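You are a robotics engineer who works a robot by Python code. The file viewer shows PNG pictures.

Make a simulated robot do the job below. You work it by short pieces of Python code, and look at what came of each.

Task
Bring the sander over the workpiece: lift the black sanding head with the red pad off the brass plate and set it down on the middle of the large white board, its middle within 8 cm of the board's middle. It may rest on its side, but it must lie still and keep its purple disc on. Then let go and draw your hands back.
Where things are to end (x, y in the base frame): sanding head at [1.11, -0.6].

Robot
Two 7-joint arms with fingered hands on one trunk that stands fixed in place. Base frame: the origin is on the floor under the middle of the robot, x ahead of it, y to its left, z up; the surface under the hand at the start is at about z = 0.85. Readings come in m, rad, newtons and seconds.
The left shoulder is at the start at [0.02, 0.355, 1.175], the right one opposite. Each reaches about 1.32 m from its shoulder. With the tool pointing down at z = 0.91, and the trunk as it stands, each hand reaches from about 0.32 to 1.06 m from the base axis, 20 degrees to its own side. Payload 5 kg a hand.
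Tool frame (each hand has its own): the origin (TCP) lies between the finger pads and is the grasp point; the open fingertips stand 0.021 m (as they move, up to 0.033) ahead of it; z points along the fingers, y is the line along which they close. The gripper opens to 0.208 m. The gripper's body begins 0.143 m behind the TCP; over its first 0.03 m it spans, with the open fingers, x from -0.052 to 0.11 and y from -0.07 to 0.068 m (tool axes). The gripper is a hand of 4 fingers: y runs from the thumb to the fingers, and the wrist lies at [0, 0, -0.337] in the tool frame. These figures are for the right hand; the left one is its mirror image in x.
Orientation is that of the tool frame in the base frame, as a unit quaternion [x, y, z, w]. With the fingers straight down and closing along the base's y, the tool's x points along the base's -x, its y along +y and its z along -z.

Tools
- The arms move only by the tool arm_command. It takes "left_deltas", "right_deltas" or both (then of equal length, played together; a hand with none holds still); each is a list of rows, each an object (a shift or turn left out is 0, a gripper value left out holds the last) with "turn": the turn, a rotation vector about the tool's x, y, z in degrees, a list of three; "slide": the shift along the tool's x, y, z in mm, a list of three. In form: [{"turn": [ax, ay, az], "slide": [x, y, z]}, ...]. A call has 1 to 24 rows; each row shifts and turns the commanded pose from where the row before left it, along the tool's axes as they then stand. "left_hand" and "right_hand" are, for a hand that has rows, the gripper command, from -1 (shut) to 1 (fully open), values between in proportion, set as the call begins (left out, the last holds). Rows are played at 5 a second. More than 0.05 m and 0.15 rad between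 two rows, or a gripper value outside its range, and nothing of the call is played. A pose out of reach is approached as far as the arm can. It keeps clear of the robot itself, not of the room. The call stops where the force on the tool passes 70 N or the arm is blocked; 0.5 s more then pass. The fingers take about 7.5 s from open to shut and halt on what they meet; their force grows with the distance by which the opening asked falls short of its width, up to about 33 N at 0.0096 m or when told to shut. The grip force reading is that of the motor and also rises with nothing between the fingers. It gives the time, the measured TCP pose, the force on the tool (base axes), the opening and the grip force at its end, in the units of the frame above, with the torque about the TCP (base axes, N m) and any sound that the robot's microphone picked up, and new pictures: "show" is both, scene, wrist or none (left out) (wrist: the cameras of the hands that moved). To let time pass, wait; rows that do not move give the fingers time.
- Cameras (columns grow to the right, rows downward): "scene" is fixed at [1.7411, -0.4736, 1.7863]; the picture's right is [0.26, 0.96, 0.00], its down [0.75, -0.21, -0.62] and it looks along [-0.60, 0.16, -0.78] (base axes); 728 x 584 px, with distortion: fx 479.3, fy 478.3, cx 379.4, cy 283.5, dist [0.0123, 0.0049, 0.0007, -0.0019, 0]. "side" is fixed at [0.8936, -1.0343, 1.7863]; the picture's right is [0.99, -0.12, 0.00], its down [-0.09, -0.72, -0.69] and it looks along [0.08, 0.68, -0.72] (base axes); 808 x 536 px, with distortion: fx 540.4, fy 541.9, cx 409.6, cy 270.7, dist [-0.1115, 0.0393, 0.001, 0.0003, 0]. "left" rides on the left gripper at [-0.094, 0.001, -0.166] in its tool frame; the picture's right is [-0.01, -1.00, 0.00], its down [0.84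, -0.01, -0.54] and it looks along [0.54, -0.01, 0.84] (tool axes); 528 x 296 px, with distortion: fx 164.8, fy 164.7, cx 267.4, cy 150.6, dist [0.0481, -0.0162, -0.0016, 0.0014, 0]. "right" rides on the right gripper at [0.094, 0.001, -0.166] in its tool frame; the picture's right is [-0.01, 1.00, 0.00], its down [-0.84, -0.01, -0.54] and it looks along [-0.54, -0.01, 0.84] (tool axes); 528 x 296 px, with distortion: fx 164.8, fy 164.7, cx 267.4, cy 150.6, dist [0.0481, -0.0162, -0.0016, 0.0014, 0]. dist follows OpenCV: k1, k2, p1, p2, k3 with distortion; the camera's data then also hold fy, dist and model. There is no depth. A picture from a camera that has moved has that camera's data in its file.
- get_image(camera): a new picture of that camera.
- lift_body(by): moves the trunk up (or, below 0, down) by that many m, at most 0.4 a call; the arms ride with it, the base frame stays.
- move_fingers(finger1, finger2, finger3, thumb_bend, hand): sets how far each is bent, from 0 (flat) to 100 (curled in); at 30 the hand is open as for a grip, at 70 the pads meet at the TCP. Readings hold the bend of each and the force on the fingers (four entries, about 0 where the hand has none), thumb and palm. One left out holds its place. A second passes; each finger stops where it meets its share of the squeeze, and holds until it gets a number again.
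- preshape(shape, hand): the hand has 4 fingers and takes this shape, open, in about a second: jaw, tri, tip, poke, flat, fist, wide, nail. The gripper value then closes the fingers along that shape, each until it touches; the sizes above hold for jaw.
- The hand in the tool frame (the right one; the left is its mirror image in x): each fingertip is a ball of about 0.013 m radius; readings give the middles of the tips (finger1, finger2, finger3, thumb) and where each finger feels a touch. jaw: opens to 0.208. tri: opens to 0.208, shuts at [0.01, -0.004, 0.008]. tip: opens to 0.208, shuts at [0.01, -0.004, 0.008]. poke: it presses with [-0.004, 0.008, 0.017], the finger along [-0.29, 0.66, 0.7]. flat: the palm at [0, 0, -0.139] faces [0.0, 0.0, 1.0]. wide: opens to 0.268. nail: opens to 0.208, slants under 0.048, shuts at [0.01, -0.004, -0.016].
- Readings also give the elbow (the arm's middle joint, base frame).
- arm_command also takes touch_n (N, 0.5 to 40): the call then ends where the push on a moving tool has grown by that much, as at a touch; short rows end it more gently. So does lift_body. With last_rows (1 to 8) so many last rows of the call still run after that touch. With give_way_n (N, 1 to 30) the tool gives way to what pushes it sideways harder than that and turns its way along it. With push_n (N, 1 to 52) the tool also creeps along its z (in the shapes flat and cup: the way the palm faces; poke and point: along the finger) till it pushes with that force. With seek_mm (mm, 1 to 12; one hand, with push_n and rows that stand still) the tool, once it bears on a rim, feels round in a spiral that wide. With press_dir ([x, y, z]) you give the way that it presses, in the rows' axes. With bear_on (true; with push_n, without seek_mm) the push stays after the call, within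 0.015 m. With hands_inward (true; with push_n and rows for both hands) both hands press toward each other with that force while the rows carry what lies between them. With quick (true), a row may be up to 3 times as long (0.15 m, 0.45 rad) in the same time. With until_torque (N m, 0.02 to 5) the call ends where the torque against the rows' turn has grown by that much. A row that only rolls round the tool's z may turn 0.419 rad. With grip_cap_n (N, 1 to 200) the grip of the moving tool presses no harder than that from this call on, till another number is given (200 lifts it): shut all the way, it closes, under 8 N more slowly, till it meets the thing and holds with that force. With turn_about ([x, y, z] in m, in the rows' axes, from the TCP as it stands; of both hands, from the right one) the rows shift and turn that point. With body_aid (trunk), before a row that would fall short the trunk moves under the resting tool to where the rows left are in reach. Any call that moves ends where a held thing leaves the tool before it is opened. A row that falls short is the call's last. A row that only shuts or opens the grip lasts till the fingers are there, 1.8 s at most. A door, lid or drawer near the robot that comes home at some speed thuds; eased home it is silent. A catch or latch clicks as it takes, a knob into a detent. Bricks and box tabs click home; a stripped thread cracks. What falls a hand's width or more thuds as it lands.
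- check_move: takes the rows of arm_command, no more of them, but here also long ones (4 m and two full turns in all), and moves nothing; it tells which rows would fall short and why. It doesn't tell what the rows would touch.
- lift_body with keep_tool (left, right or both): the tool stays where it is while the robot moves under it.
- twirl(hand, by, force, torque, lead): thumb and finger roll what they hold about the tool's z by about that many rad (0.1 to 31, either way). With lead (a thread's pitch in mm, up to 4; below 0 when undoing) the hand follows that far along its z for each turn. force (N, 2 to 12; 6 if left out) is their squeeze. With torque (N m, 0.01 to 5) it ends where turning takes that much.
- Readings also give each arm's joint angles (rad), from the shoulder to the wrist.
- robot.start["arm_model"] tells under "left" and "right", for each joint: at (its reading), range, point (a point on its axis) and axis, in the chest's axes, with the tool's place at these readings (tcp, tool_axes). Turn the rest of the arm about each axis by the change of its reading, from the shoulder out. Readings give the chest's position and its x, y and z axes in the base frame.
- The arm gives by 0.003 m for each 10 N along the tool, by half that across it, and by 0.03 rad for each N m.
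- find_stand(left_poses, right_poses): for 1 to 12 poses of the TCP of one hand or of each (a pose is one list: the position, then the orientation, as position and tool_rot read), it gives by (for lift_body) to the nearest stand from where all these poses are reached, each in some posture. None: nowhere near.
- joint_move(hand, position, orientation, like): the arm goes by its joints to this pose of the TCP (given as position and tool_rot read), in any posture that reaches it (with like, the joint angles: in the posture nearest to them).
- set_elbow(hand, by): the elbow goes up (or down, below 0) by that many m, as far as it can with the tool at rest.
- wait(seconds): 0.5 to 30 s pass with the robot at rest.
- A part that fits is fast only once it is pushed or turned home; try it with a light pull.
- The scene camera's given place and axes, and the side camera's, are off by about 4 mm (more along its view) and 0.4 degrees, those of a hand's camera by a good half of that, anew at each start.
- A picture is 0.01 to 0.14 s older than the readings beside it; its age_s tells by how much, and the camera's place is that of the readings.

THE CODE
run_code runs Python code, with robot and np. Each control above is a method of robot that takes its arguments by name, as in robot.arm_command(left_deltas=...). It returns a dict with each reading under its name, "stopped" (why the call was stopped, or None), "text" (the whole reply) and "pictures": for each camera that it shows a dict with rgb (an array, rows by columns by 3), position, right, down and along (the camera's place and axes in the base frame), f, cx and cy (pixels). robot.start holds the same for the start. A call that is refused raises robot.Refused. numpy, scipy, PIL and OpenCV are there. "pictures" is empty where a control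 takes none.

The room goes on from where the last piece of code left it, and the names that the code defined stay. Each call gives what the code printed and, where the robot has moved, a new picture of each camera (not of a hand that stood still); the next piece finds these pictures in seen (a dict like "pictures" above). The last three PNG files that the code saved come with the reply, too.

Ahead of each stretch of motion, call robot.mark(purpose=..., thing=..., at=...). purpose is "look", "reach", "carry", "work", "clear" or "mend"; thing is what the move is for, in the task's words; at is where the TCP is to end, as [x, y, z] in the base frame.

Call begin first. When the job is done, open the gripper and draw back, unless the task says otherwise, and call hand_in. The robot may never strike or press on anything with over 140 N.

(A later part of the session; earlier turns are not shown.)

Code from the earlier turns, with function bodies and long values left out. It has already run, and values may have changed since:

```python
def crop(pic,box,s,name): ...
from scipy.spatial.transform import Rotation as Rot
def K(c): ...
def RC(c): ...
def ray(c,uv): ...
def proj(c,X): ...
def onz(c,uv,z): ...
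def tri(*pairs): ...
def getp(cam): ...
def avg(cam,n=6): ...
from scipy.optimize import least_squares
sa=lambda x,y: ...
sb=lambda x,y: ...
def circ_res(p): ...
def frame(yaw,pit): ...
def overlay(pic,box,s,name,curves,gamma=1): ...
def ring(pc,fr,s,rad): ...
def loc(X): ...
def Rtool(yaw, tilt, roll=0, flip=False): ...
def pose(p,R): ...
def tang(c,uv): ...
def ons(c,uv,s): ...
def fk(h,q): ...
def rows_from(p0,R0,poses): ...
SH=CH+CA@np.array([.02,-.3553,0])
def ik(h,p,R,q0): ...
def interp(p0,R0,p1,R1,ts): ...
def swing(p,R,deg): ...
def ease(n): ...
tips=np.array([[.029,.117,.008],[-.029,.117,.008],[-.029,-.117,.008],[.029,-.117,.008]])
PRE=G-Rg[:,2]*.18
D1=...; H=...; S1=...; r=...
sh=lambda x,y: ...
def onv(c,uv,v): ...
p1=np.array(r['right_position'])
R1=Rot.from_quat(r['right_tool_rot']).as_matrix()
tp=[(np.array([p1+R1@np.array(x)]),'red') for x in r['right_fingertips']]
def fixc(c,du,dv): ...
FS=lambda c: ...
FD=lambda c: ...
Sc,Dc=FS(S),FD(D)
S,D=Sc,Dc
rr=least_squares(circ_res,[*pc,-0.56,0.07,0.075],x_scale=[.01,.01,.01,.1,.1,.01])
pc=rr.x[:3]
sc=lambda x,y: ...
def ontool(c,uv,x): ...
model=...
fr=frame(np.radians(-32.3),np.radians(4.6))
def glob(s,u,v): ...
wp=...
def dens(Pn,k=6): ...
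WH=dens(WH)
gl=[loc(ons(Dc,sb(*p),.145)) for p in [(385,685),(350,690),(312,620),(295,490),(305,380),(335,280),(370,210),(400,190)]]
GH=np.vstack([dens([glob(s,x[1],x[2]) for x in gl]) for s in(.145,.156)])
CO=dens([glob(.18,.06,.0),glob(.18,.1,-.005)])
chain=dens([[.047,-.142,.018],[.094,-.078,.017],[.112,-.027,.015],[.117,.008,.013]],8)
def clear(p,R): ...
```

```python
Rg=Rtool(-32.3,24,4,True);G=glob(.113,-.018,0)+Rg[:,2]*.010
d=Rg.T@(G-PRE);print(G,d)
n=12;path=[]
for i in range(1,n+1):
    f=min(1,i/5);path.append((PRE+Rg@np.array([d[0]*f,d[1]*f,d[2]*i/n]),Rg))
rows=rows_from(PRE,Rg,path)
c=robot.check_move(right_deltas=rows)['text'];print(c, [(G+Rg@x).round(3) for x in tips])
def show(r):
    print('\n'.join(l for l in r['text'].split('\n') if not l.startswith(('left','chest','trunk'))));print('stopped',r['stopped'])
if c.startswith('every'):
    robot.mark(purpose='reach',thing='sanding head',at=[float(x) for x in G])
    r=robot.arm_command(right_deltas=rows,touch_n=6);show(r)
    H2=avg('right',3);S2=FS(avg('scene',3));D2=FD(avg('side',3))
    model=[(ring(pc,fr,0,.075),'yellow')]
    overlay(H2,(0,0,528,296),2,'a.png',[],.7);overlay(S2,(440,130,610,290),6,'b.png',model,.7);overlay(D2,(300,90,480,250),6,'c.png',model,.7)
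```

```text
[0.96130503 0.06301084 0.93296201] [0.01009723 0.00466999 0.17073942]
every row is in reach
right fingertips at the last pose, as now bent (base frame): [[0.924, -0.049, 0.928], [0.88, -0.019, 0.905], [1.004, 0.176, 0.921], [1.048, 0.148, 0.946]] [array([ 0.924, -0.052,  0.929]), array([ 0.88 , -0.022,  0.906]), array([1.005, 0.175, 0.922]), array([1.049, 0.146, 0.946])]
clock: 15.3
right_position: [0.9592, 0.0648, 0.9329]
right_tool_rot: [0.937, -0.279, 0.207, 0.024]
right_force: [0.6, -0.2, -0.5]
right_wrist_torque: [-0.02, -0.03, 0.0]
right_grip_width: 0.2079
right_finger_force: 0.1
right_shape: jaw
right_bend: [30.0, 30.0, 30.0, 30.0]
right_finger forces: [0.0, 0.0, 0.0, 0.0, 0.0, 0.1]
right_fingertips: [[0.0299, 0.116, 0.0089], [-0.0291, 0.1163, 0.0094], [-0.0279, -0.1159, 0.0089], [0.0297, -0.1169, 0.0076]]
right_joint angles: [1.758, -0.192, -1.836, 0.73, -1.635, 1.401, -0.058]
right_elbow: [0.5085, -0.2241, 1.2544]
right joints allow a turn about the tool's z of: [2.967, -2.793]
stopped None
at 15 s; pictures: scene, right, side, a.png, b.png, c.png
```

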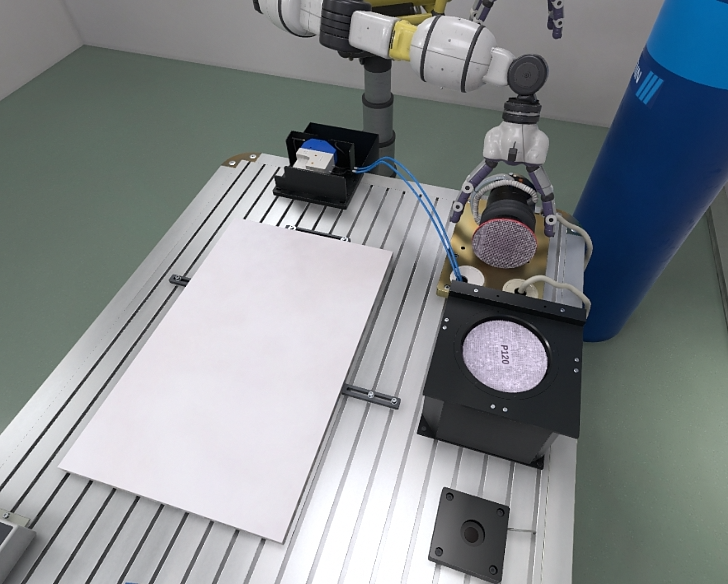

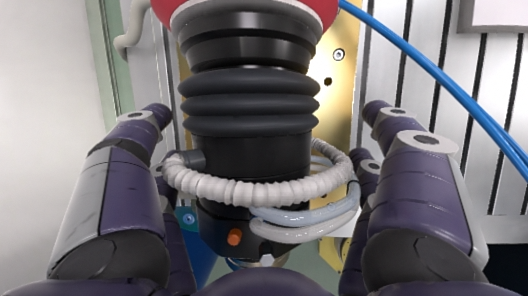

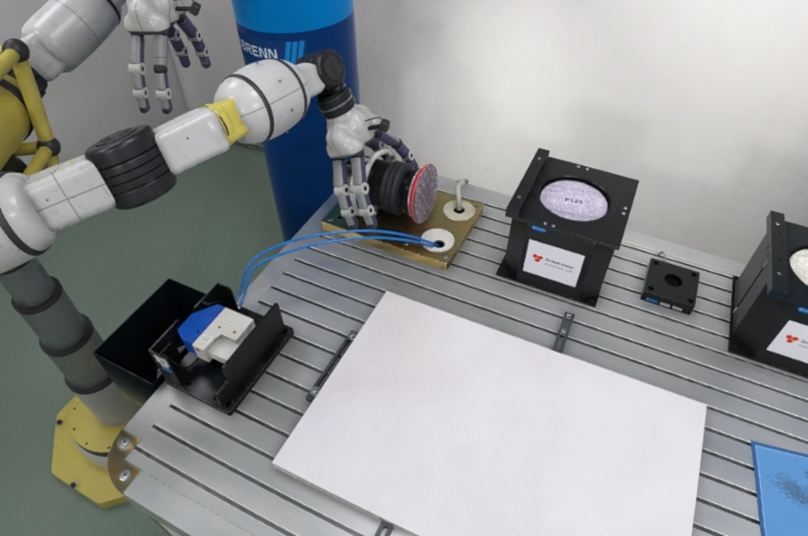

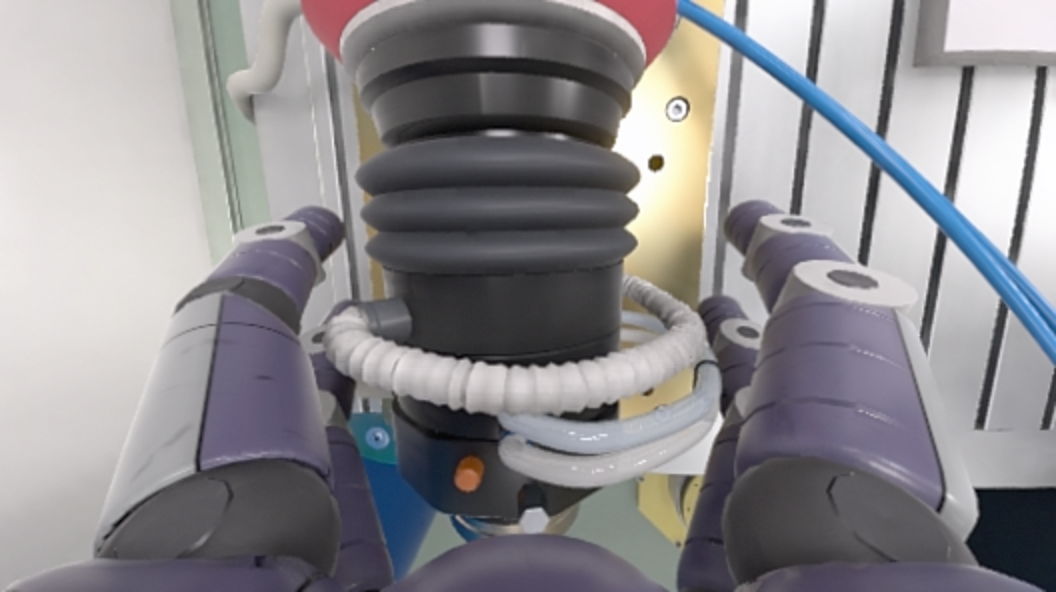

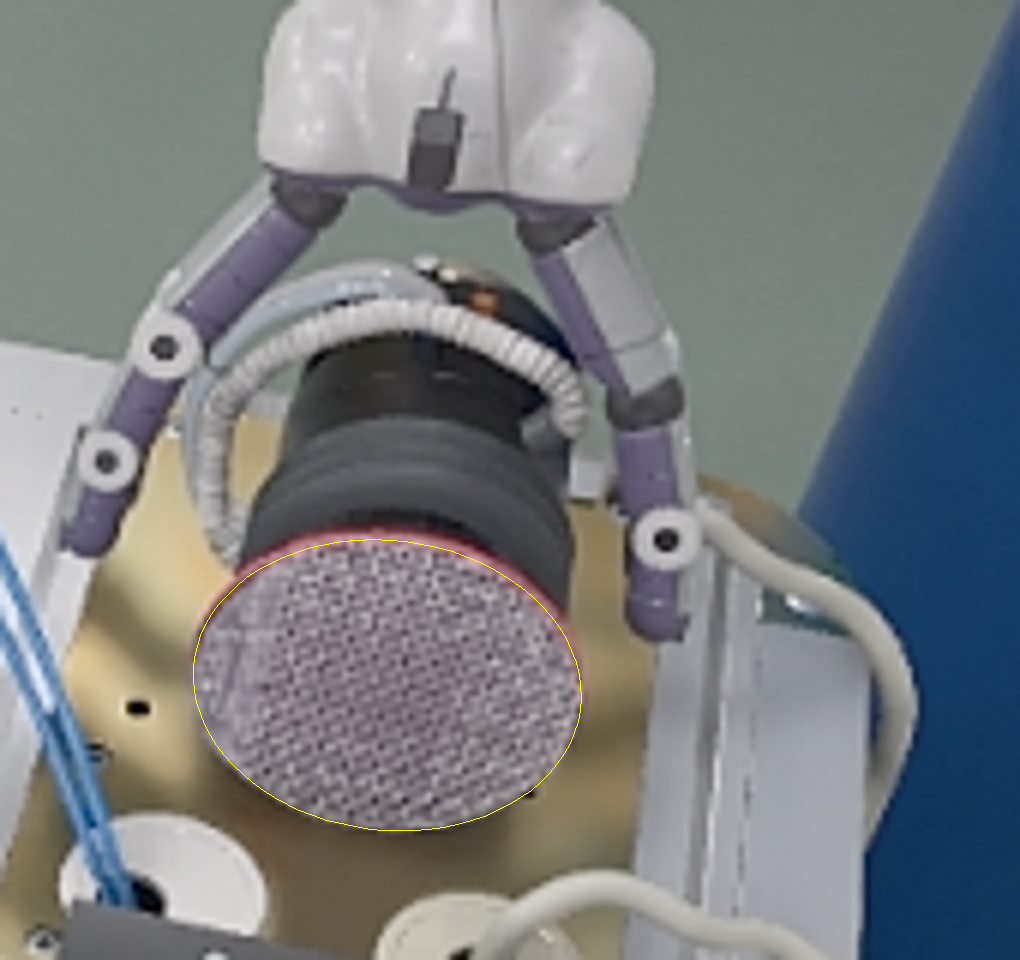

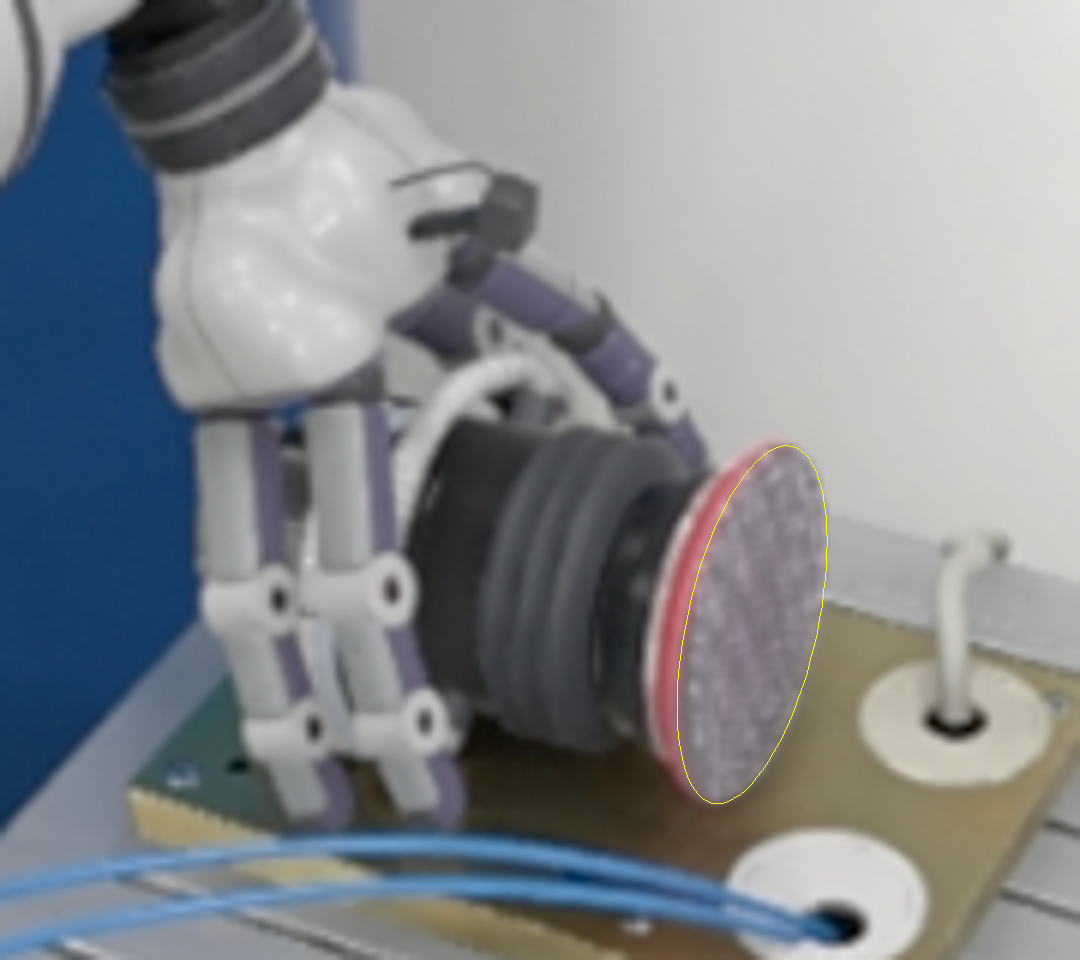

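```python
Z={'slide':[0,0,0],'turn':[0,0,0]}
r=robot.arm_command(right_deltas=[Z]*12,right_hand=-1);show(r)
def look(boxS=(440,130,610,290),boxD=(300,90,480,250),model=[],s=6):
    global H2,S2,D2
    H2=avg('right',3);S2=FS(avg('scene',3));D2=FD(avg('side',3))
    overlay(H2,(0,0,528,296),2,'a.png',[],.7);overlay(S2,boxS,s,'b.png',model,.7);overlay(D2,boxD,s,'c.png',model,.7)
look(model=model)
```

```text
clock: 21.9
right_position: [0.9596, 0.0652, 0.9329]
right_tool_rot: [0.937, -0.278, 0.209, 0.022]
right_force: [2.1, 1.3, -0.3]
right_mean force: [0.54, 0.55, -0.02]
right_wrist_torque: [-0.02, -0.09, 0.06]
right_grip_width: 0.1304
right_finger_force: 32.8
right_shape: jaw
right_bend: [52.0, 40.0, 45.0, 43.0]
right_finger forces: [30.3, 34.9, 28.6, 0.0, 36.4, 0.1]
right_fingertips: [[0.0289, 0.0618, 0.008], [-0.029, 0.0902, 0.0083], [-0.0288, -0.0774, 0.0078], [0.0297, -0.0896, 0.0079]]
right_touch: [[0.0308, 0.0518, 0.0067], [-0.0326, 0.0834, -0.0021], [-0.0281, -0.0704, 0.004], [0.0309, -0.0794, 0.0057]]
right_joint angles: [1.758, -0.188, -1.838, 0.735, -1.637, 1.398, -0.056]
right_elbow: [0.5087, -0.2238, 1.2568]
right joints allow a turn about the tool's z of: [2.967, -2.793]
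stopped None
at 22 s; pictures: scene, right, side, a.png, b.png, c.png
```

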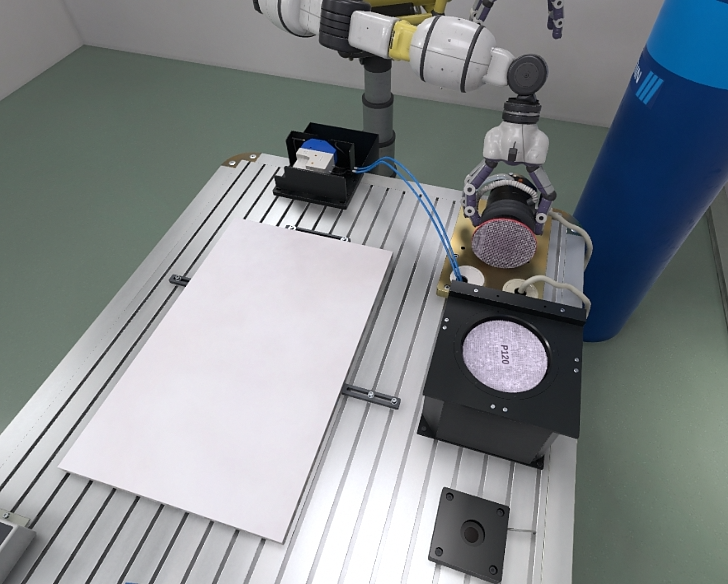

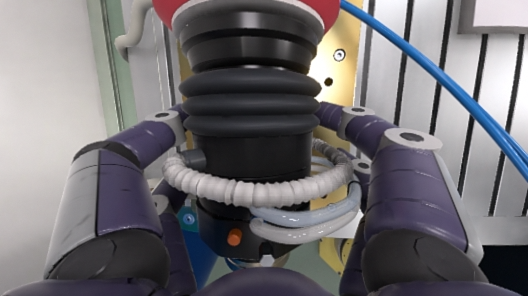

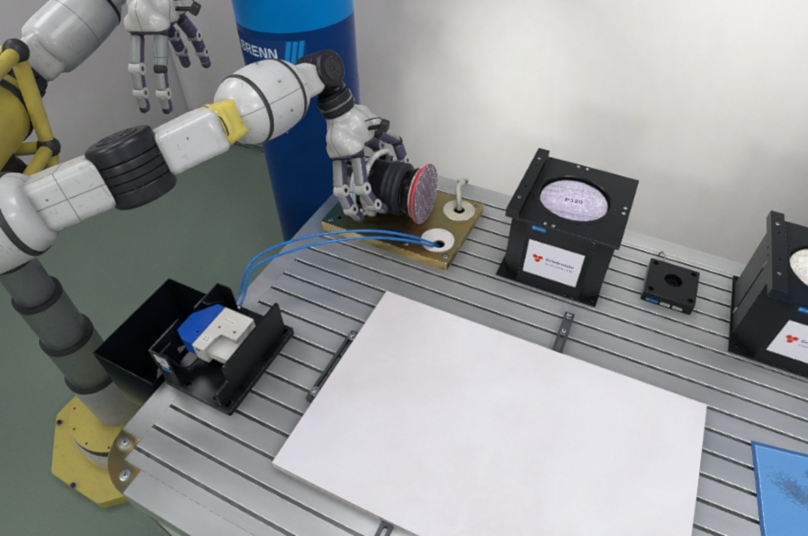

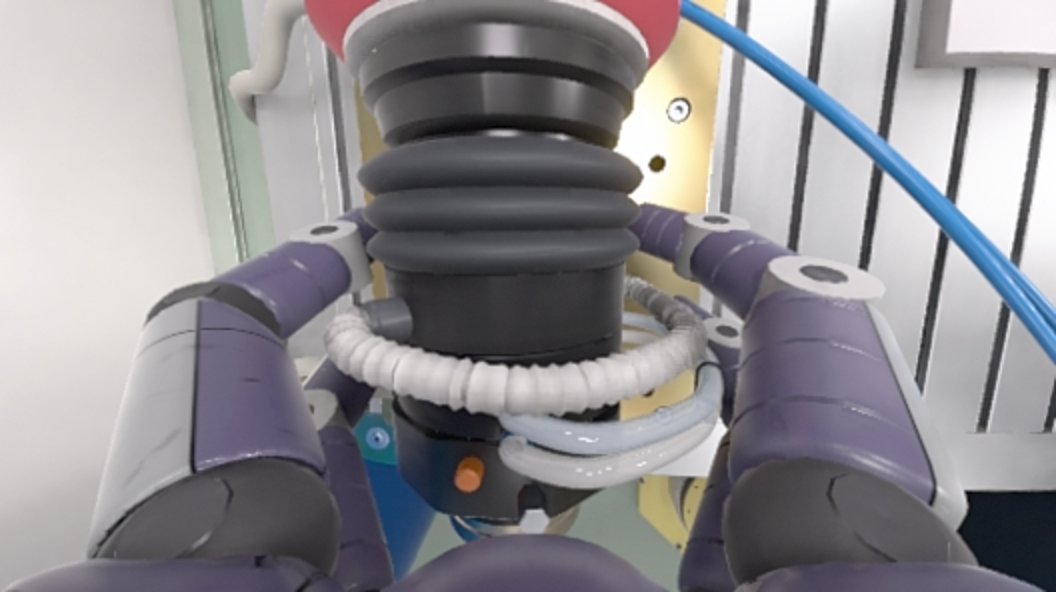

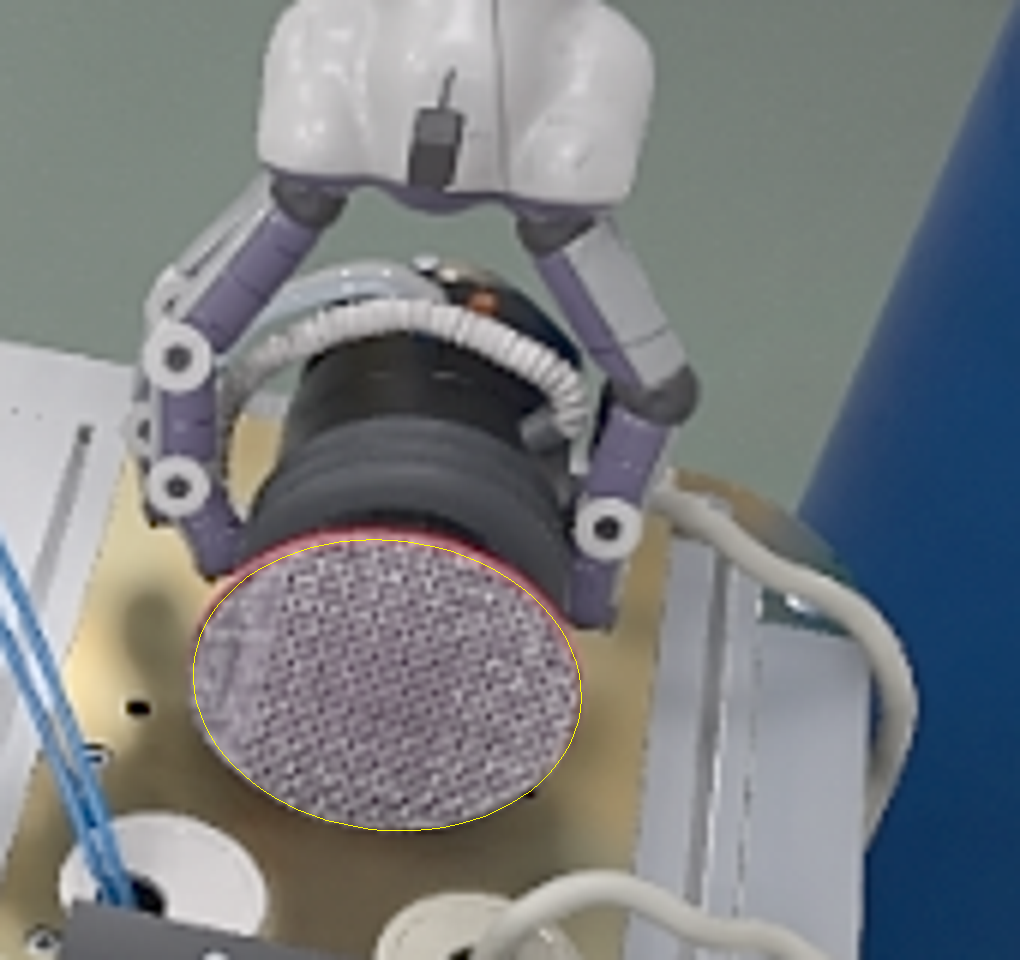

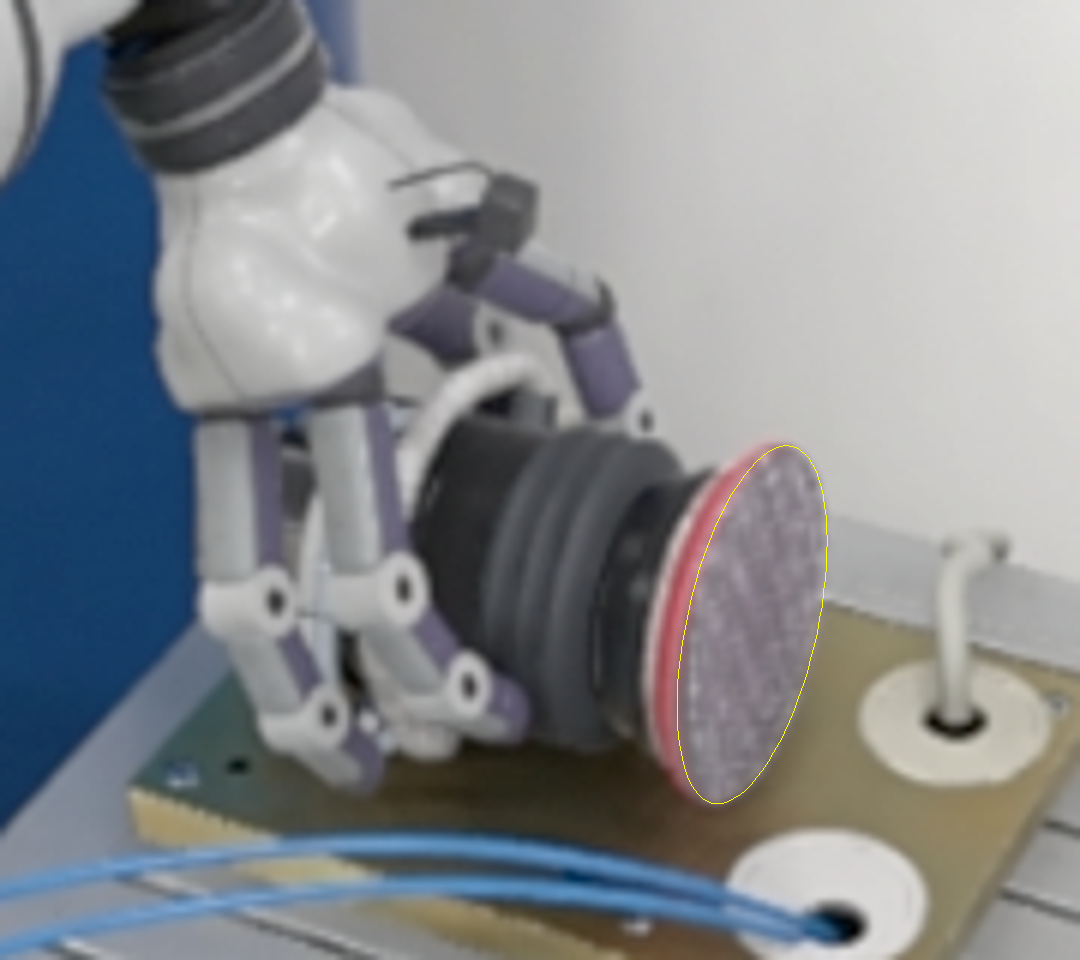

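```python
pG=np.array(r['right_position']);RG=Rot.from_quat(r['right_tool_rot']).as_matrix();HG=H2
path=[(G+[0,0,z],Rg) for z in(.003,.008,.016,.026,.038,.05)]
robot.mark(purpose='carry',thing='sanding head',at=[float(x) for x in path[-1][0]])
r=robot.arm_command(right_deltas=rows_from(G,Rg,path));show(r);cur=path[-1]
def held(r):
    p=np.array(r['right_position']);R=Rot.from_quat(r['right_tool_rot']).as_matrix();M=R@RG.T
    return p+M@(pc-pG),[M@x for x in fr]
a,b=held(r);look(model=[(ring(a,b,0,.075),'yellow')],boxS=(440,120,620,320),s=5)
```

```text
clock: 23.5
right_position: [0.9609, 0.0638, 0.9796]
right_tool_rot: [0.937, -0.279, 0.207, 0.03]
right_force: [0.5, 0.4, -28.3]
right_wrist_torque: [-0.47, 0.07, -0.03]
right_grip_width: 0.1305
right_finger_force: 33.5
right_shape: jaw
right_bend: [52.0, 40.0, 45.0, 43.0]
right_finger forces: [31.6, 37.7, 33.0, 0.1, 36.4, 0.1]
right_fingertips: [[0.0289, 0.0618, 0.008], [-0.029, 0.0902, 0.0083], [-0.0288, -0.0774, 0.0078], [0.0297, -0.0896, 0.0079]]
right_touch: [[0.0293, 0.0519, 0.0069], [-0.0317, 0.0838, -0.0017], [-0.028, -0.0702, 0.0056], [0.0298, -0.0803, 0.0074]]
right_joint angles: [1.801, -0.213, -1.813, 0.677, -1.613, 1.454, -0.108]
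right_elbow: [0.5004, -0.2112, 1.2794]
right joints allow a turn about the tool's z of: [2.967, -2.793]
stopped None
at 24 s; pictures: scene, right, side, a.png, b.png, c.png
```

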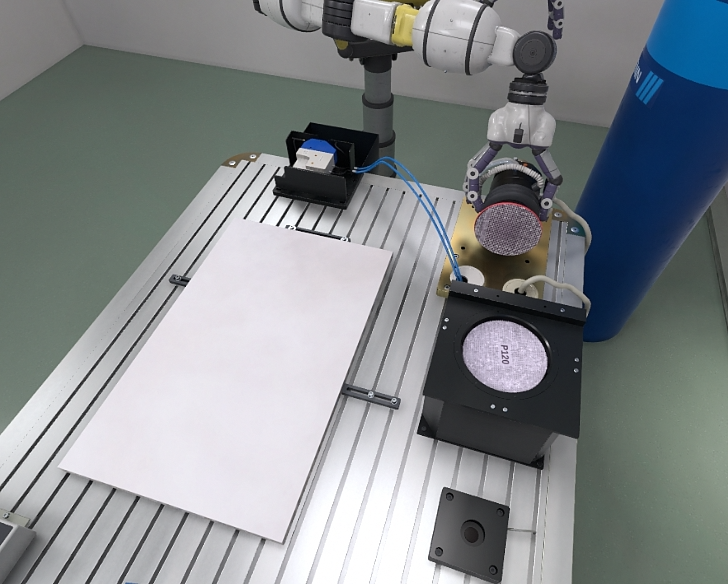

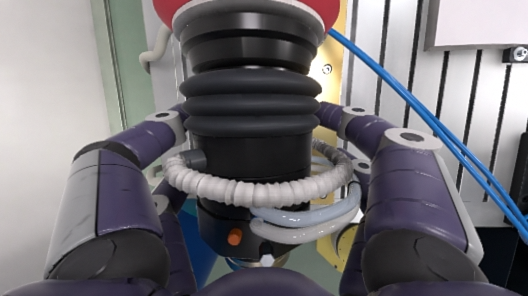

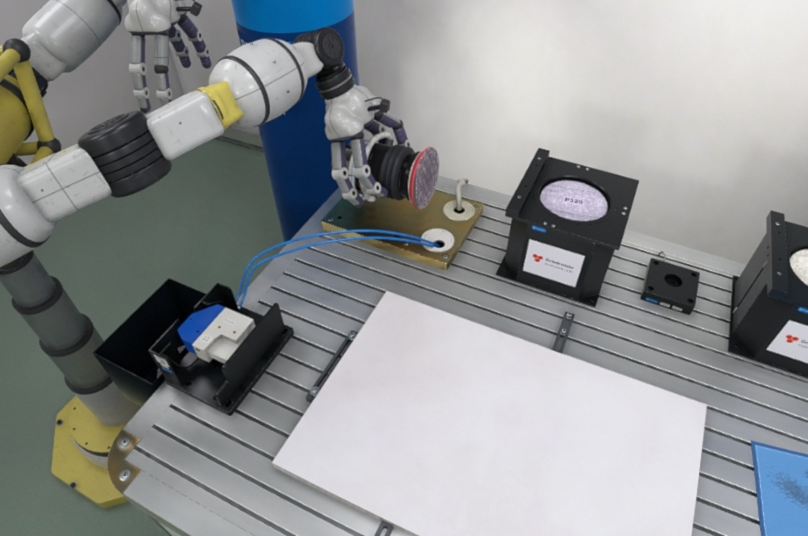

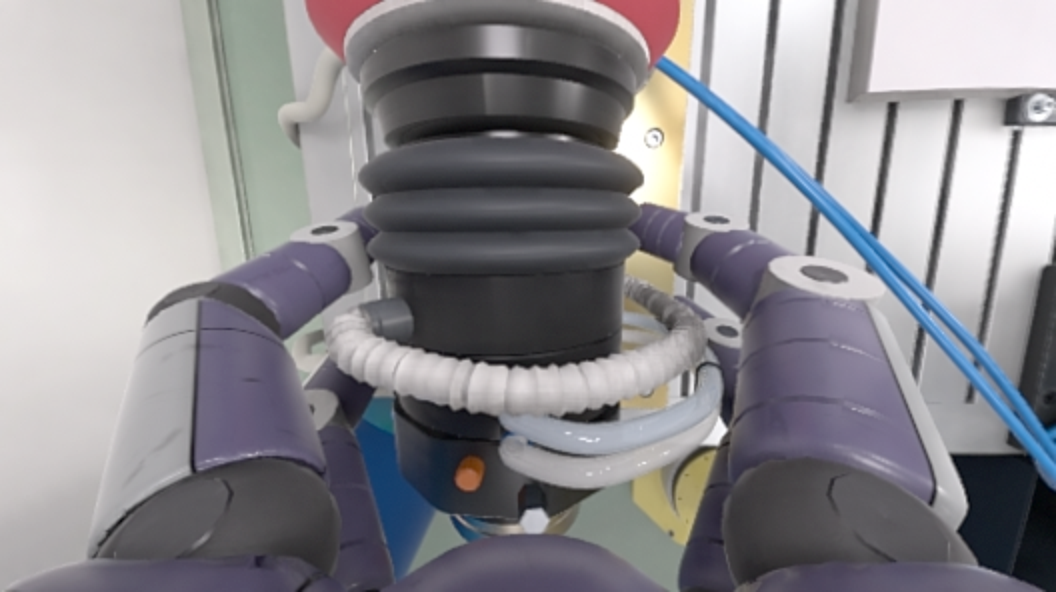

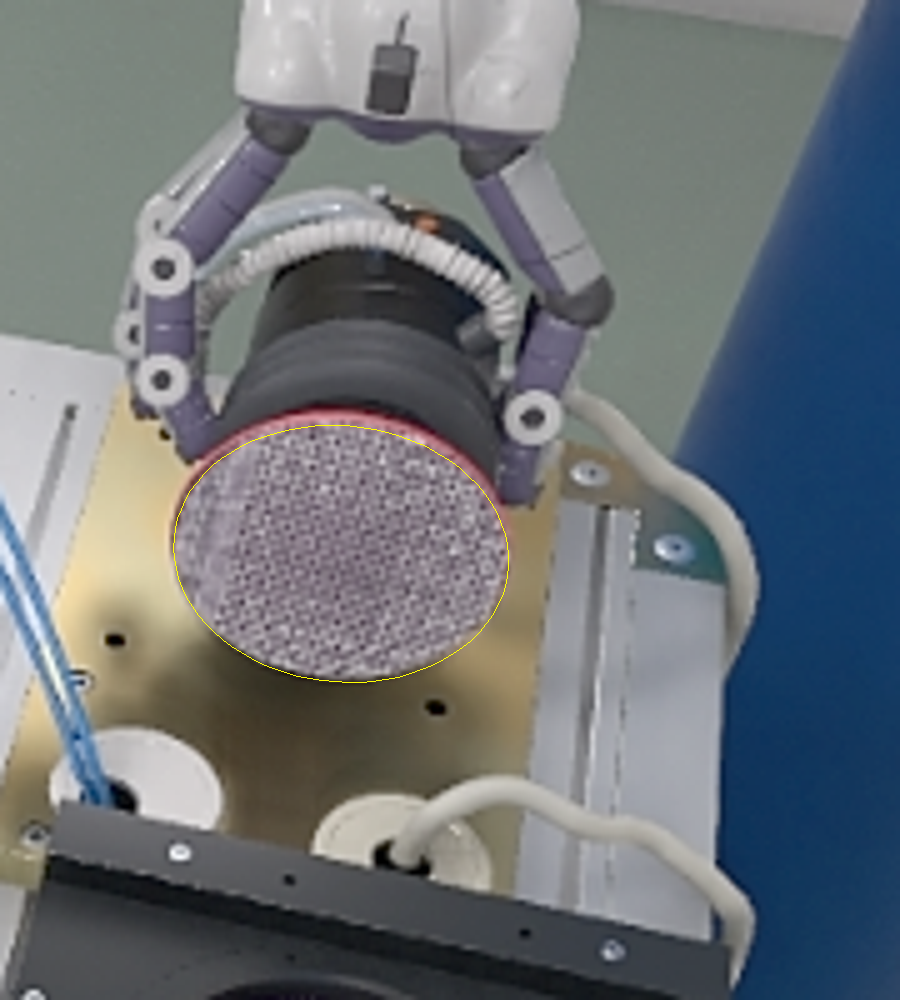

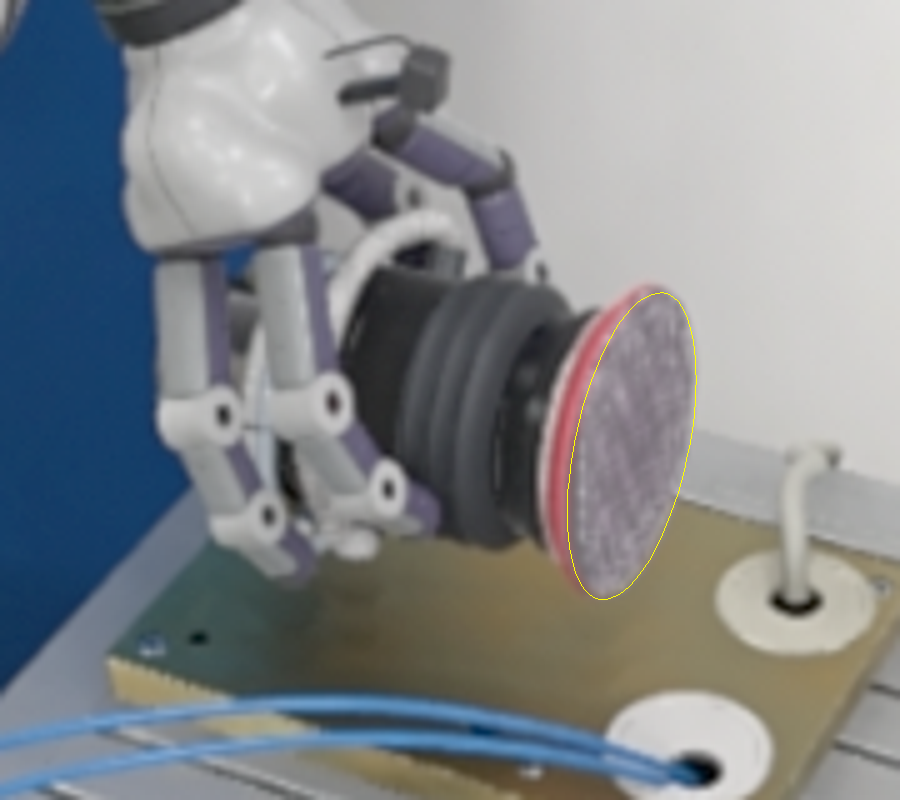

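```python
from scipy.interpolate import CubicSpline
mid_t=RG.T@(glob(.122,0,0)-pG)
Rp=Rtool(-24,24,4,True);PL=np.array([1.105,-.597,0])-Rp@mid_t;PL[2]=G[2]-.007
print(PL,np.linalg.norm(PL-Rp[:,2]*.337-SH))
def spline(Pn,n,ramp=4):
    Pn=np.array(Pn);d=np.r_[0,np.cumsum(np.linalg.norm(np.diff(Pn,axis=0),axis=1))];cs=CubicSpline(d,Pn,bc_type='natural')
    w=np.minimum(1,np.minimum(np.arange(1,n+1),np.arange(n,0,-1))/ramp);u=np.cumsum(w)/w.sum();return cs(u*d[-1]),u
X1,u1=spline([cur[0],[.957,.025,1.045],[.958,-.08,1.08],[.99,-.28,1.075]],20)
path1=[(x,Rtool(-32.3+3*u,24,4,True)) for x,u in zip(X1,u1)]
X2,u2=spline([X1[-1],[1.045,-.45,1.05],[1.092,-.58,1.0],PL+[0,0,.035]],20)
path2=[(x,Rtool(-29.3+5.3*u,24,4,True)) for x,u in zip(X2,u2)]
c=robot.check_move(right_deltas=rows_from(*cur,path1[1::2]+path2[1::2]+[(PL,Rp),(PL-Rp[:,2]*.18,Rp)]))['text'];print(c);print(X1.round(3))
if c.startswith('every'):
    robot.mark(purpose='carry',thing='sanding head',at=[float(x) for x in PL])
    r=robot.arm_command(right_deltas=rows_from(*cur,path1));show(r);cur=path1[-1]
    a,b=held(r);look(model=[(ring(a,b,0,.075),'yellow')],boxS=(300,90,620,340),boxD=(280,100,560,340),s=4)
```

```text
[ 1.1077838  -0.61629894  0.92596201] 0.9807381588848638
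every row is in reach
right fingertips at the last pose, as now bent (base frame): [[1.038, -0.663, 1.089], [0.979, -0.667, 1.064], [1.047, -0.514, 1.076], [1.1, -0.527, 1.1]]
[[ 0.961  0.061  0.988]
 [ 0.96   0.056  0.999]
 [ 0.959  0.048  1.015]
 [ 0.958  0.035  1.034]
 [ 0.957  0.02   1.049]
 [ 0.956  0.002  1.061]
 [ 0.956 -0.019  1.069]
 [ 0.956 -0.042  1.075]
 [ 0.957 -0.066  1.079]
 [ 0.959 -0.09   1.081]
 [ 0.961 -0.113  1.082]
 [ 0.964 -0.136  1.083]
 [ 0.967 -0.159  1.083]
 [ 0.971 -0.181  1.082]
 [ 0.974 -0.204  1.081]
 [ 0.979 -0.226  1.08 ]
 [ 0.983 -0.247  1.078]
 [ 0.987 -0.264  1.076]
 [ 0.989 -0.275  1.075]
 [ 0.99  -0.28   1.075]]
clock: 29.2
right_position: [0.9891, -0.2778, 1.0743]
right_tool_rot: [0.944, -0.254, 0.208, 0.021]
right_force: [-0.5, 1.0, -27.0]
right_wrist_torque: [-0.33, 0.07, -0.03]
right_grip_width: 0.1305
right_finger_force: 32.9
right_shape: jaw
right_bend: [52.0, 40.0, 45.0, 43.0]
right_finger forces: [31.6, 37.4, 32.8, 0.1, 36.2, 0.0]
right_fingertips: [[0.0289, 0.0618, 0.008], [-0.029, 0.0902, 0.0083], [-0.0288, -0.0774, 0.0078], [0.0297, -0.0896, 0.0079]]
right_touch: [[0.0297, 0.0521, 0.0071], [-0.0315, 0.0842, -0.0023], [-0.028, -0.0697, 0.0051], [0.0302, -0.0799, 0.0076]]
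right_joint angles: [1.925, 0.375, -1.787, 1.11, -1.613, 1.442, -0.325]
right_elbow: [0.4824, -0.5092, 1.3374]
right joints allow a turn about the tool's z of: [3.316, -2.618]
stopped None
at 29 s; pictures: scene, right, side, a.png, b.png, c.png
```

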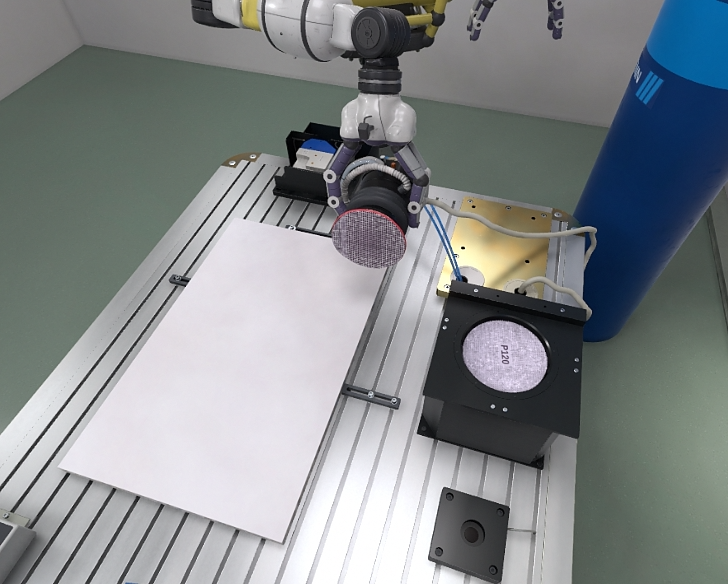

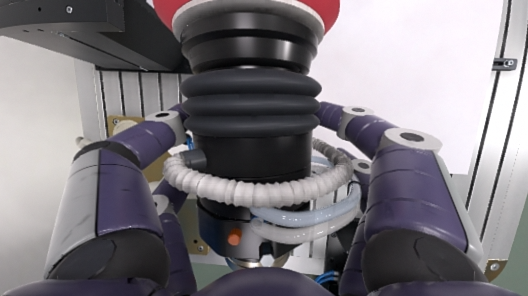

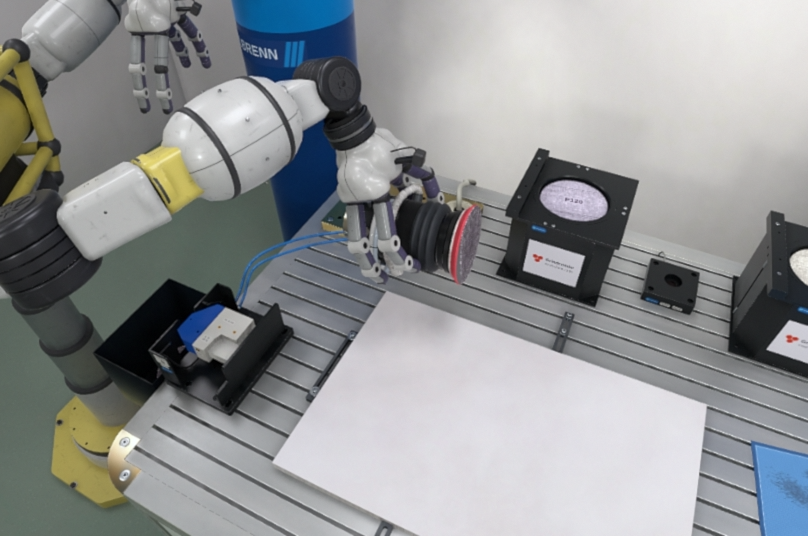

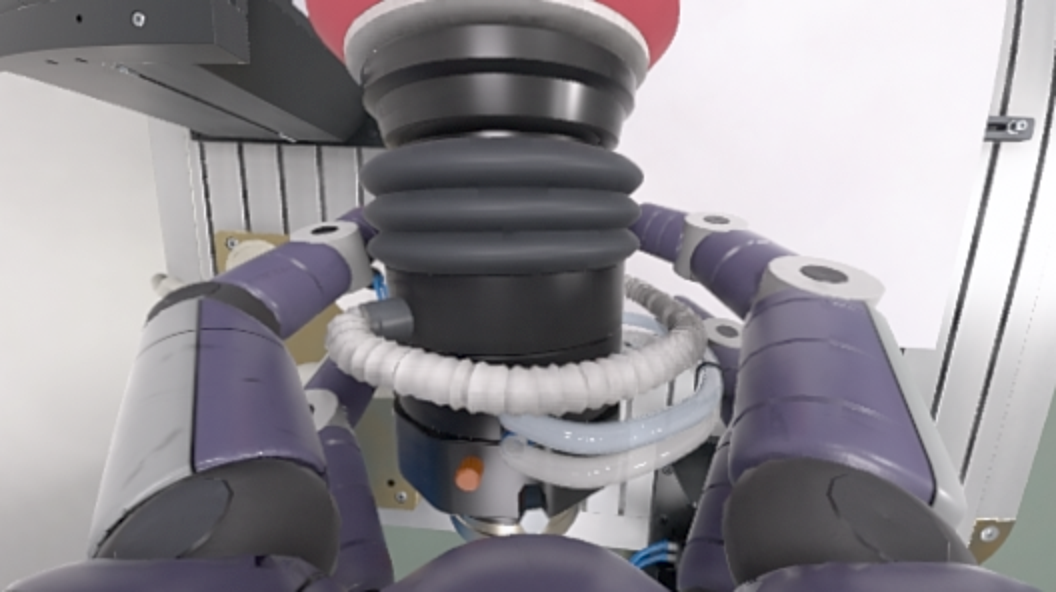

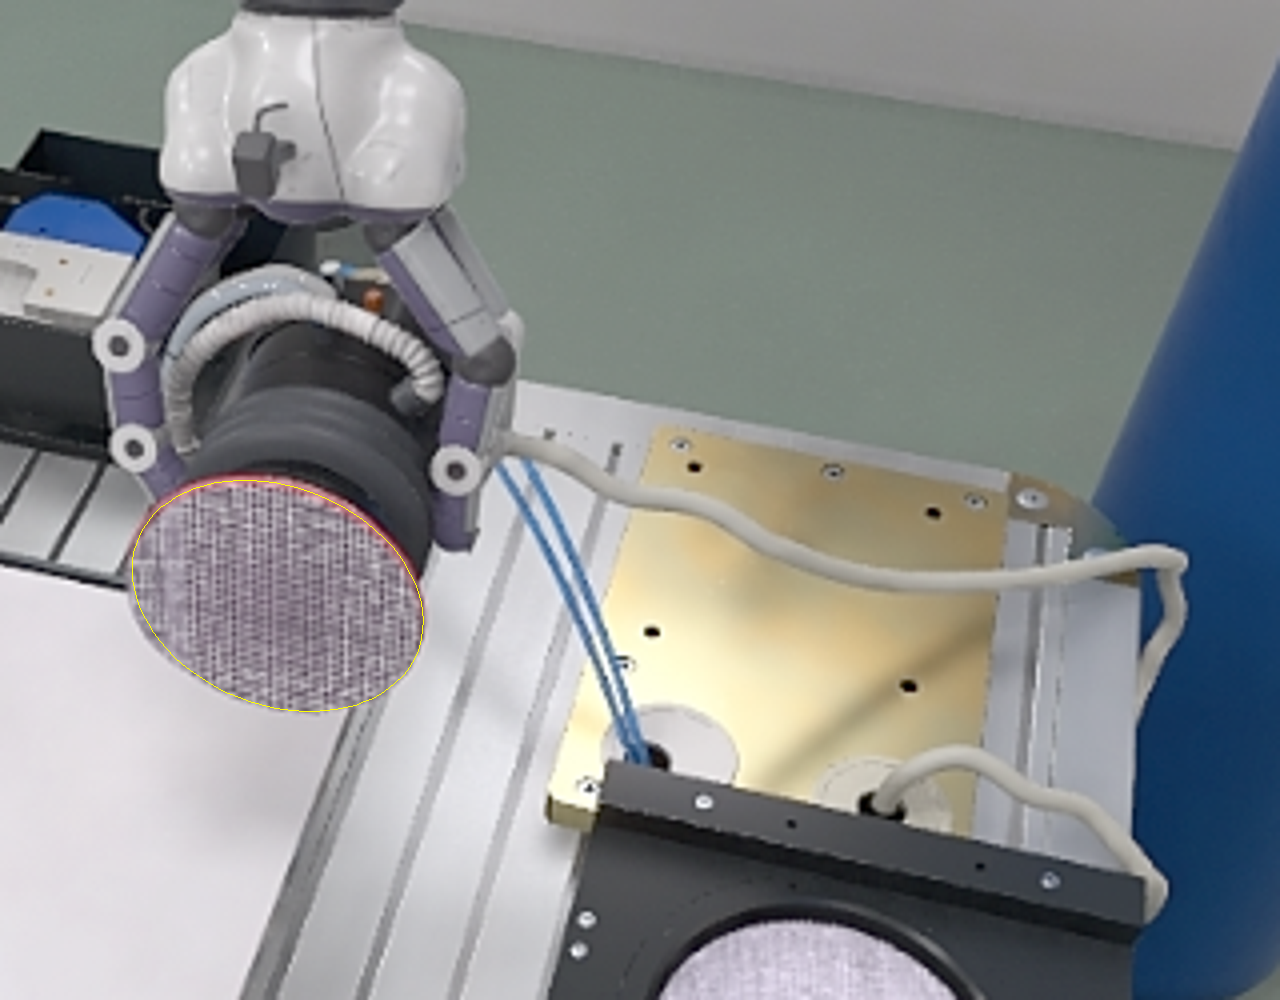

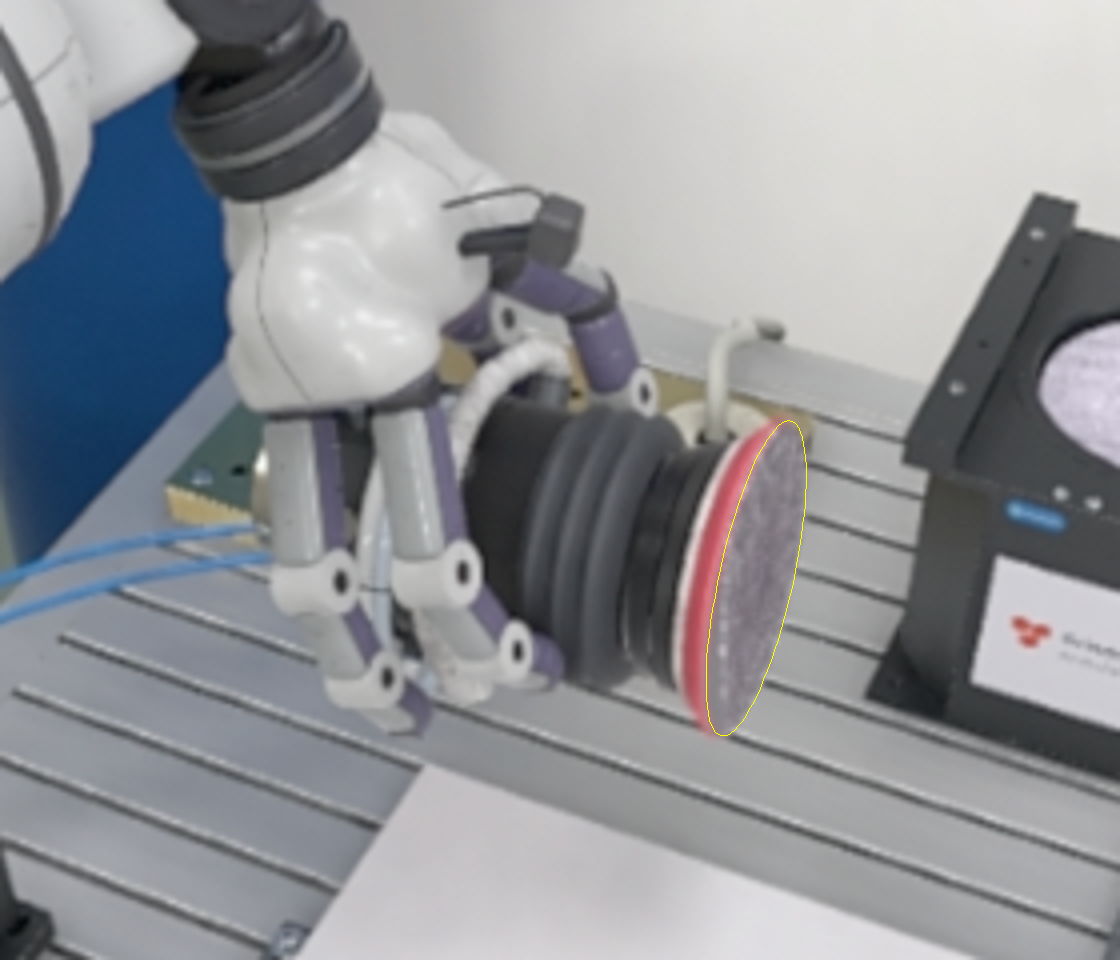

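```python
Rp=Rtool(-22,24,4,True);PL=np.array([1.094,-.596,0])-Rp@mid_t;PL[2]=G[2]-.007
print(PL,np.linalg.norm(PL-Rp[:,2]*.337-SH))
X2,u2=spline([cur[0],[1.04,-.45,1.055],[1.085,-.585,1.0],PL+[0,0,.028]],22)
path2=[(x,Rtool(-29.3+7.3*u,24,4,True)) for x,u in zip(X2,u2)]
c=robot.check_move(right_deltas=rows_from(*cur,path2+[(PL-[0,0,.01],Rp)]))['text'];print(c)
if c.startswith('every'):
    robot.mark(purpose='carry',thing='sanding head',at=[float(x) for x in PL])
    r=robot.arm_command(right_deltas=rows_from(*cur,path2));show(r);cur=path2[-1]
    a,b=held(r);look(model=[(ring(a,b,0,.075),'yellow')],boxS=(150,180,620,440),boxD=(370,160,620,500),s=3)
    print(a,b,ring(a,b,0,.075)[:,2].min(),ring(pc,fr,0,.075)[:,2].min())
```

```text
[ 1.09745563 -0.61519003  0.92596201] 0.9704033587365692
every row is in reach
right fingertips at the last pose, as now bent (base frame): [[1.101, -0.681, 0.915], [1.042, -0.686, 0.889], [1.105, -0.531, 0.901], [1.158, -0.542, 0.926]]
clock: 34.1
right_position: [1.0965, -0.6135, 0.9509]
right_tool_rot: [0.958, -0.195, 0.21, 0.004]
right_force: [0.0, -0.1, -25.9]
right_wrist_torque: [-0.12, 0.02, 0.02]
right_grip_width: 0.1305
right_finger_force: 33.0
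right_shape: jaw
right_bend: [52.0, 40.0, 45.0, 43.0]
right_finger forces: [31.7, 37.5, 32.3, 0.0, 36.1, 0.0]
right_fingertips: [[0.0289, 0.0618, 0.008], [-0.029, 0.0902, 0.0083], [-0.0288, -0.0774, 0.0078], [0.0284, -0.0891, 0.0073]]
right_touch: [[0.0306, 0.0524, 0.0073], [-0.032, 0.0842, -0.0028], [-0.0282, -0.0706, 0.0051], [0.0303, -0.0798, 0.0068]]
right_joint angles: [1.702, 0.461, -1.738, 0.473, -1.518, 1.211, -1.148]
right_elbow: [0.4897, -0.552, 1.2305]
right joints allow a turn about the tool's z of: [4.189, -1.745]
stopped None
[ 1.20561989 -0.64042258  0.969101  ] [array([ 0.92247159, -0.37768849,  0.07998478]), array([ 0.37896022,  0.92541264, -0.00077938]), array([-0.07372457,  0.03103001,  0.99679578])] 0.8943572583001275 0.8763940516231126
at 34 s; pictures: scene, right, side, a.png, b.png, c.png
```

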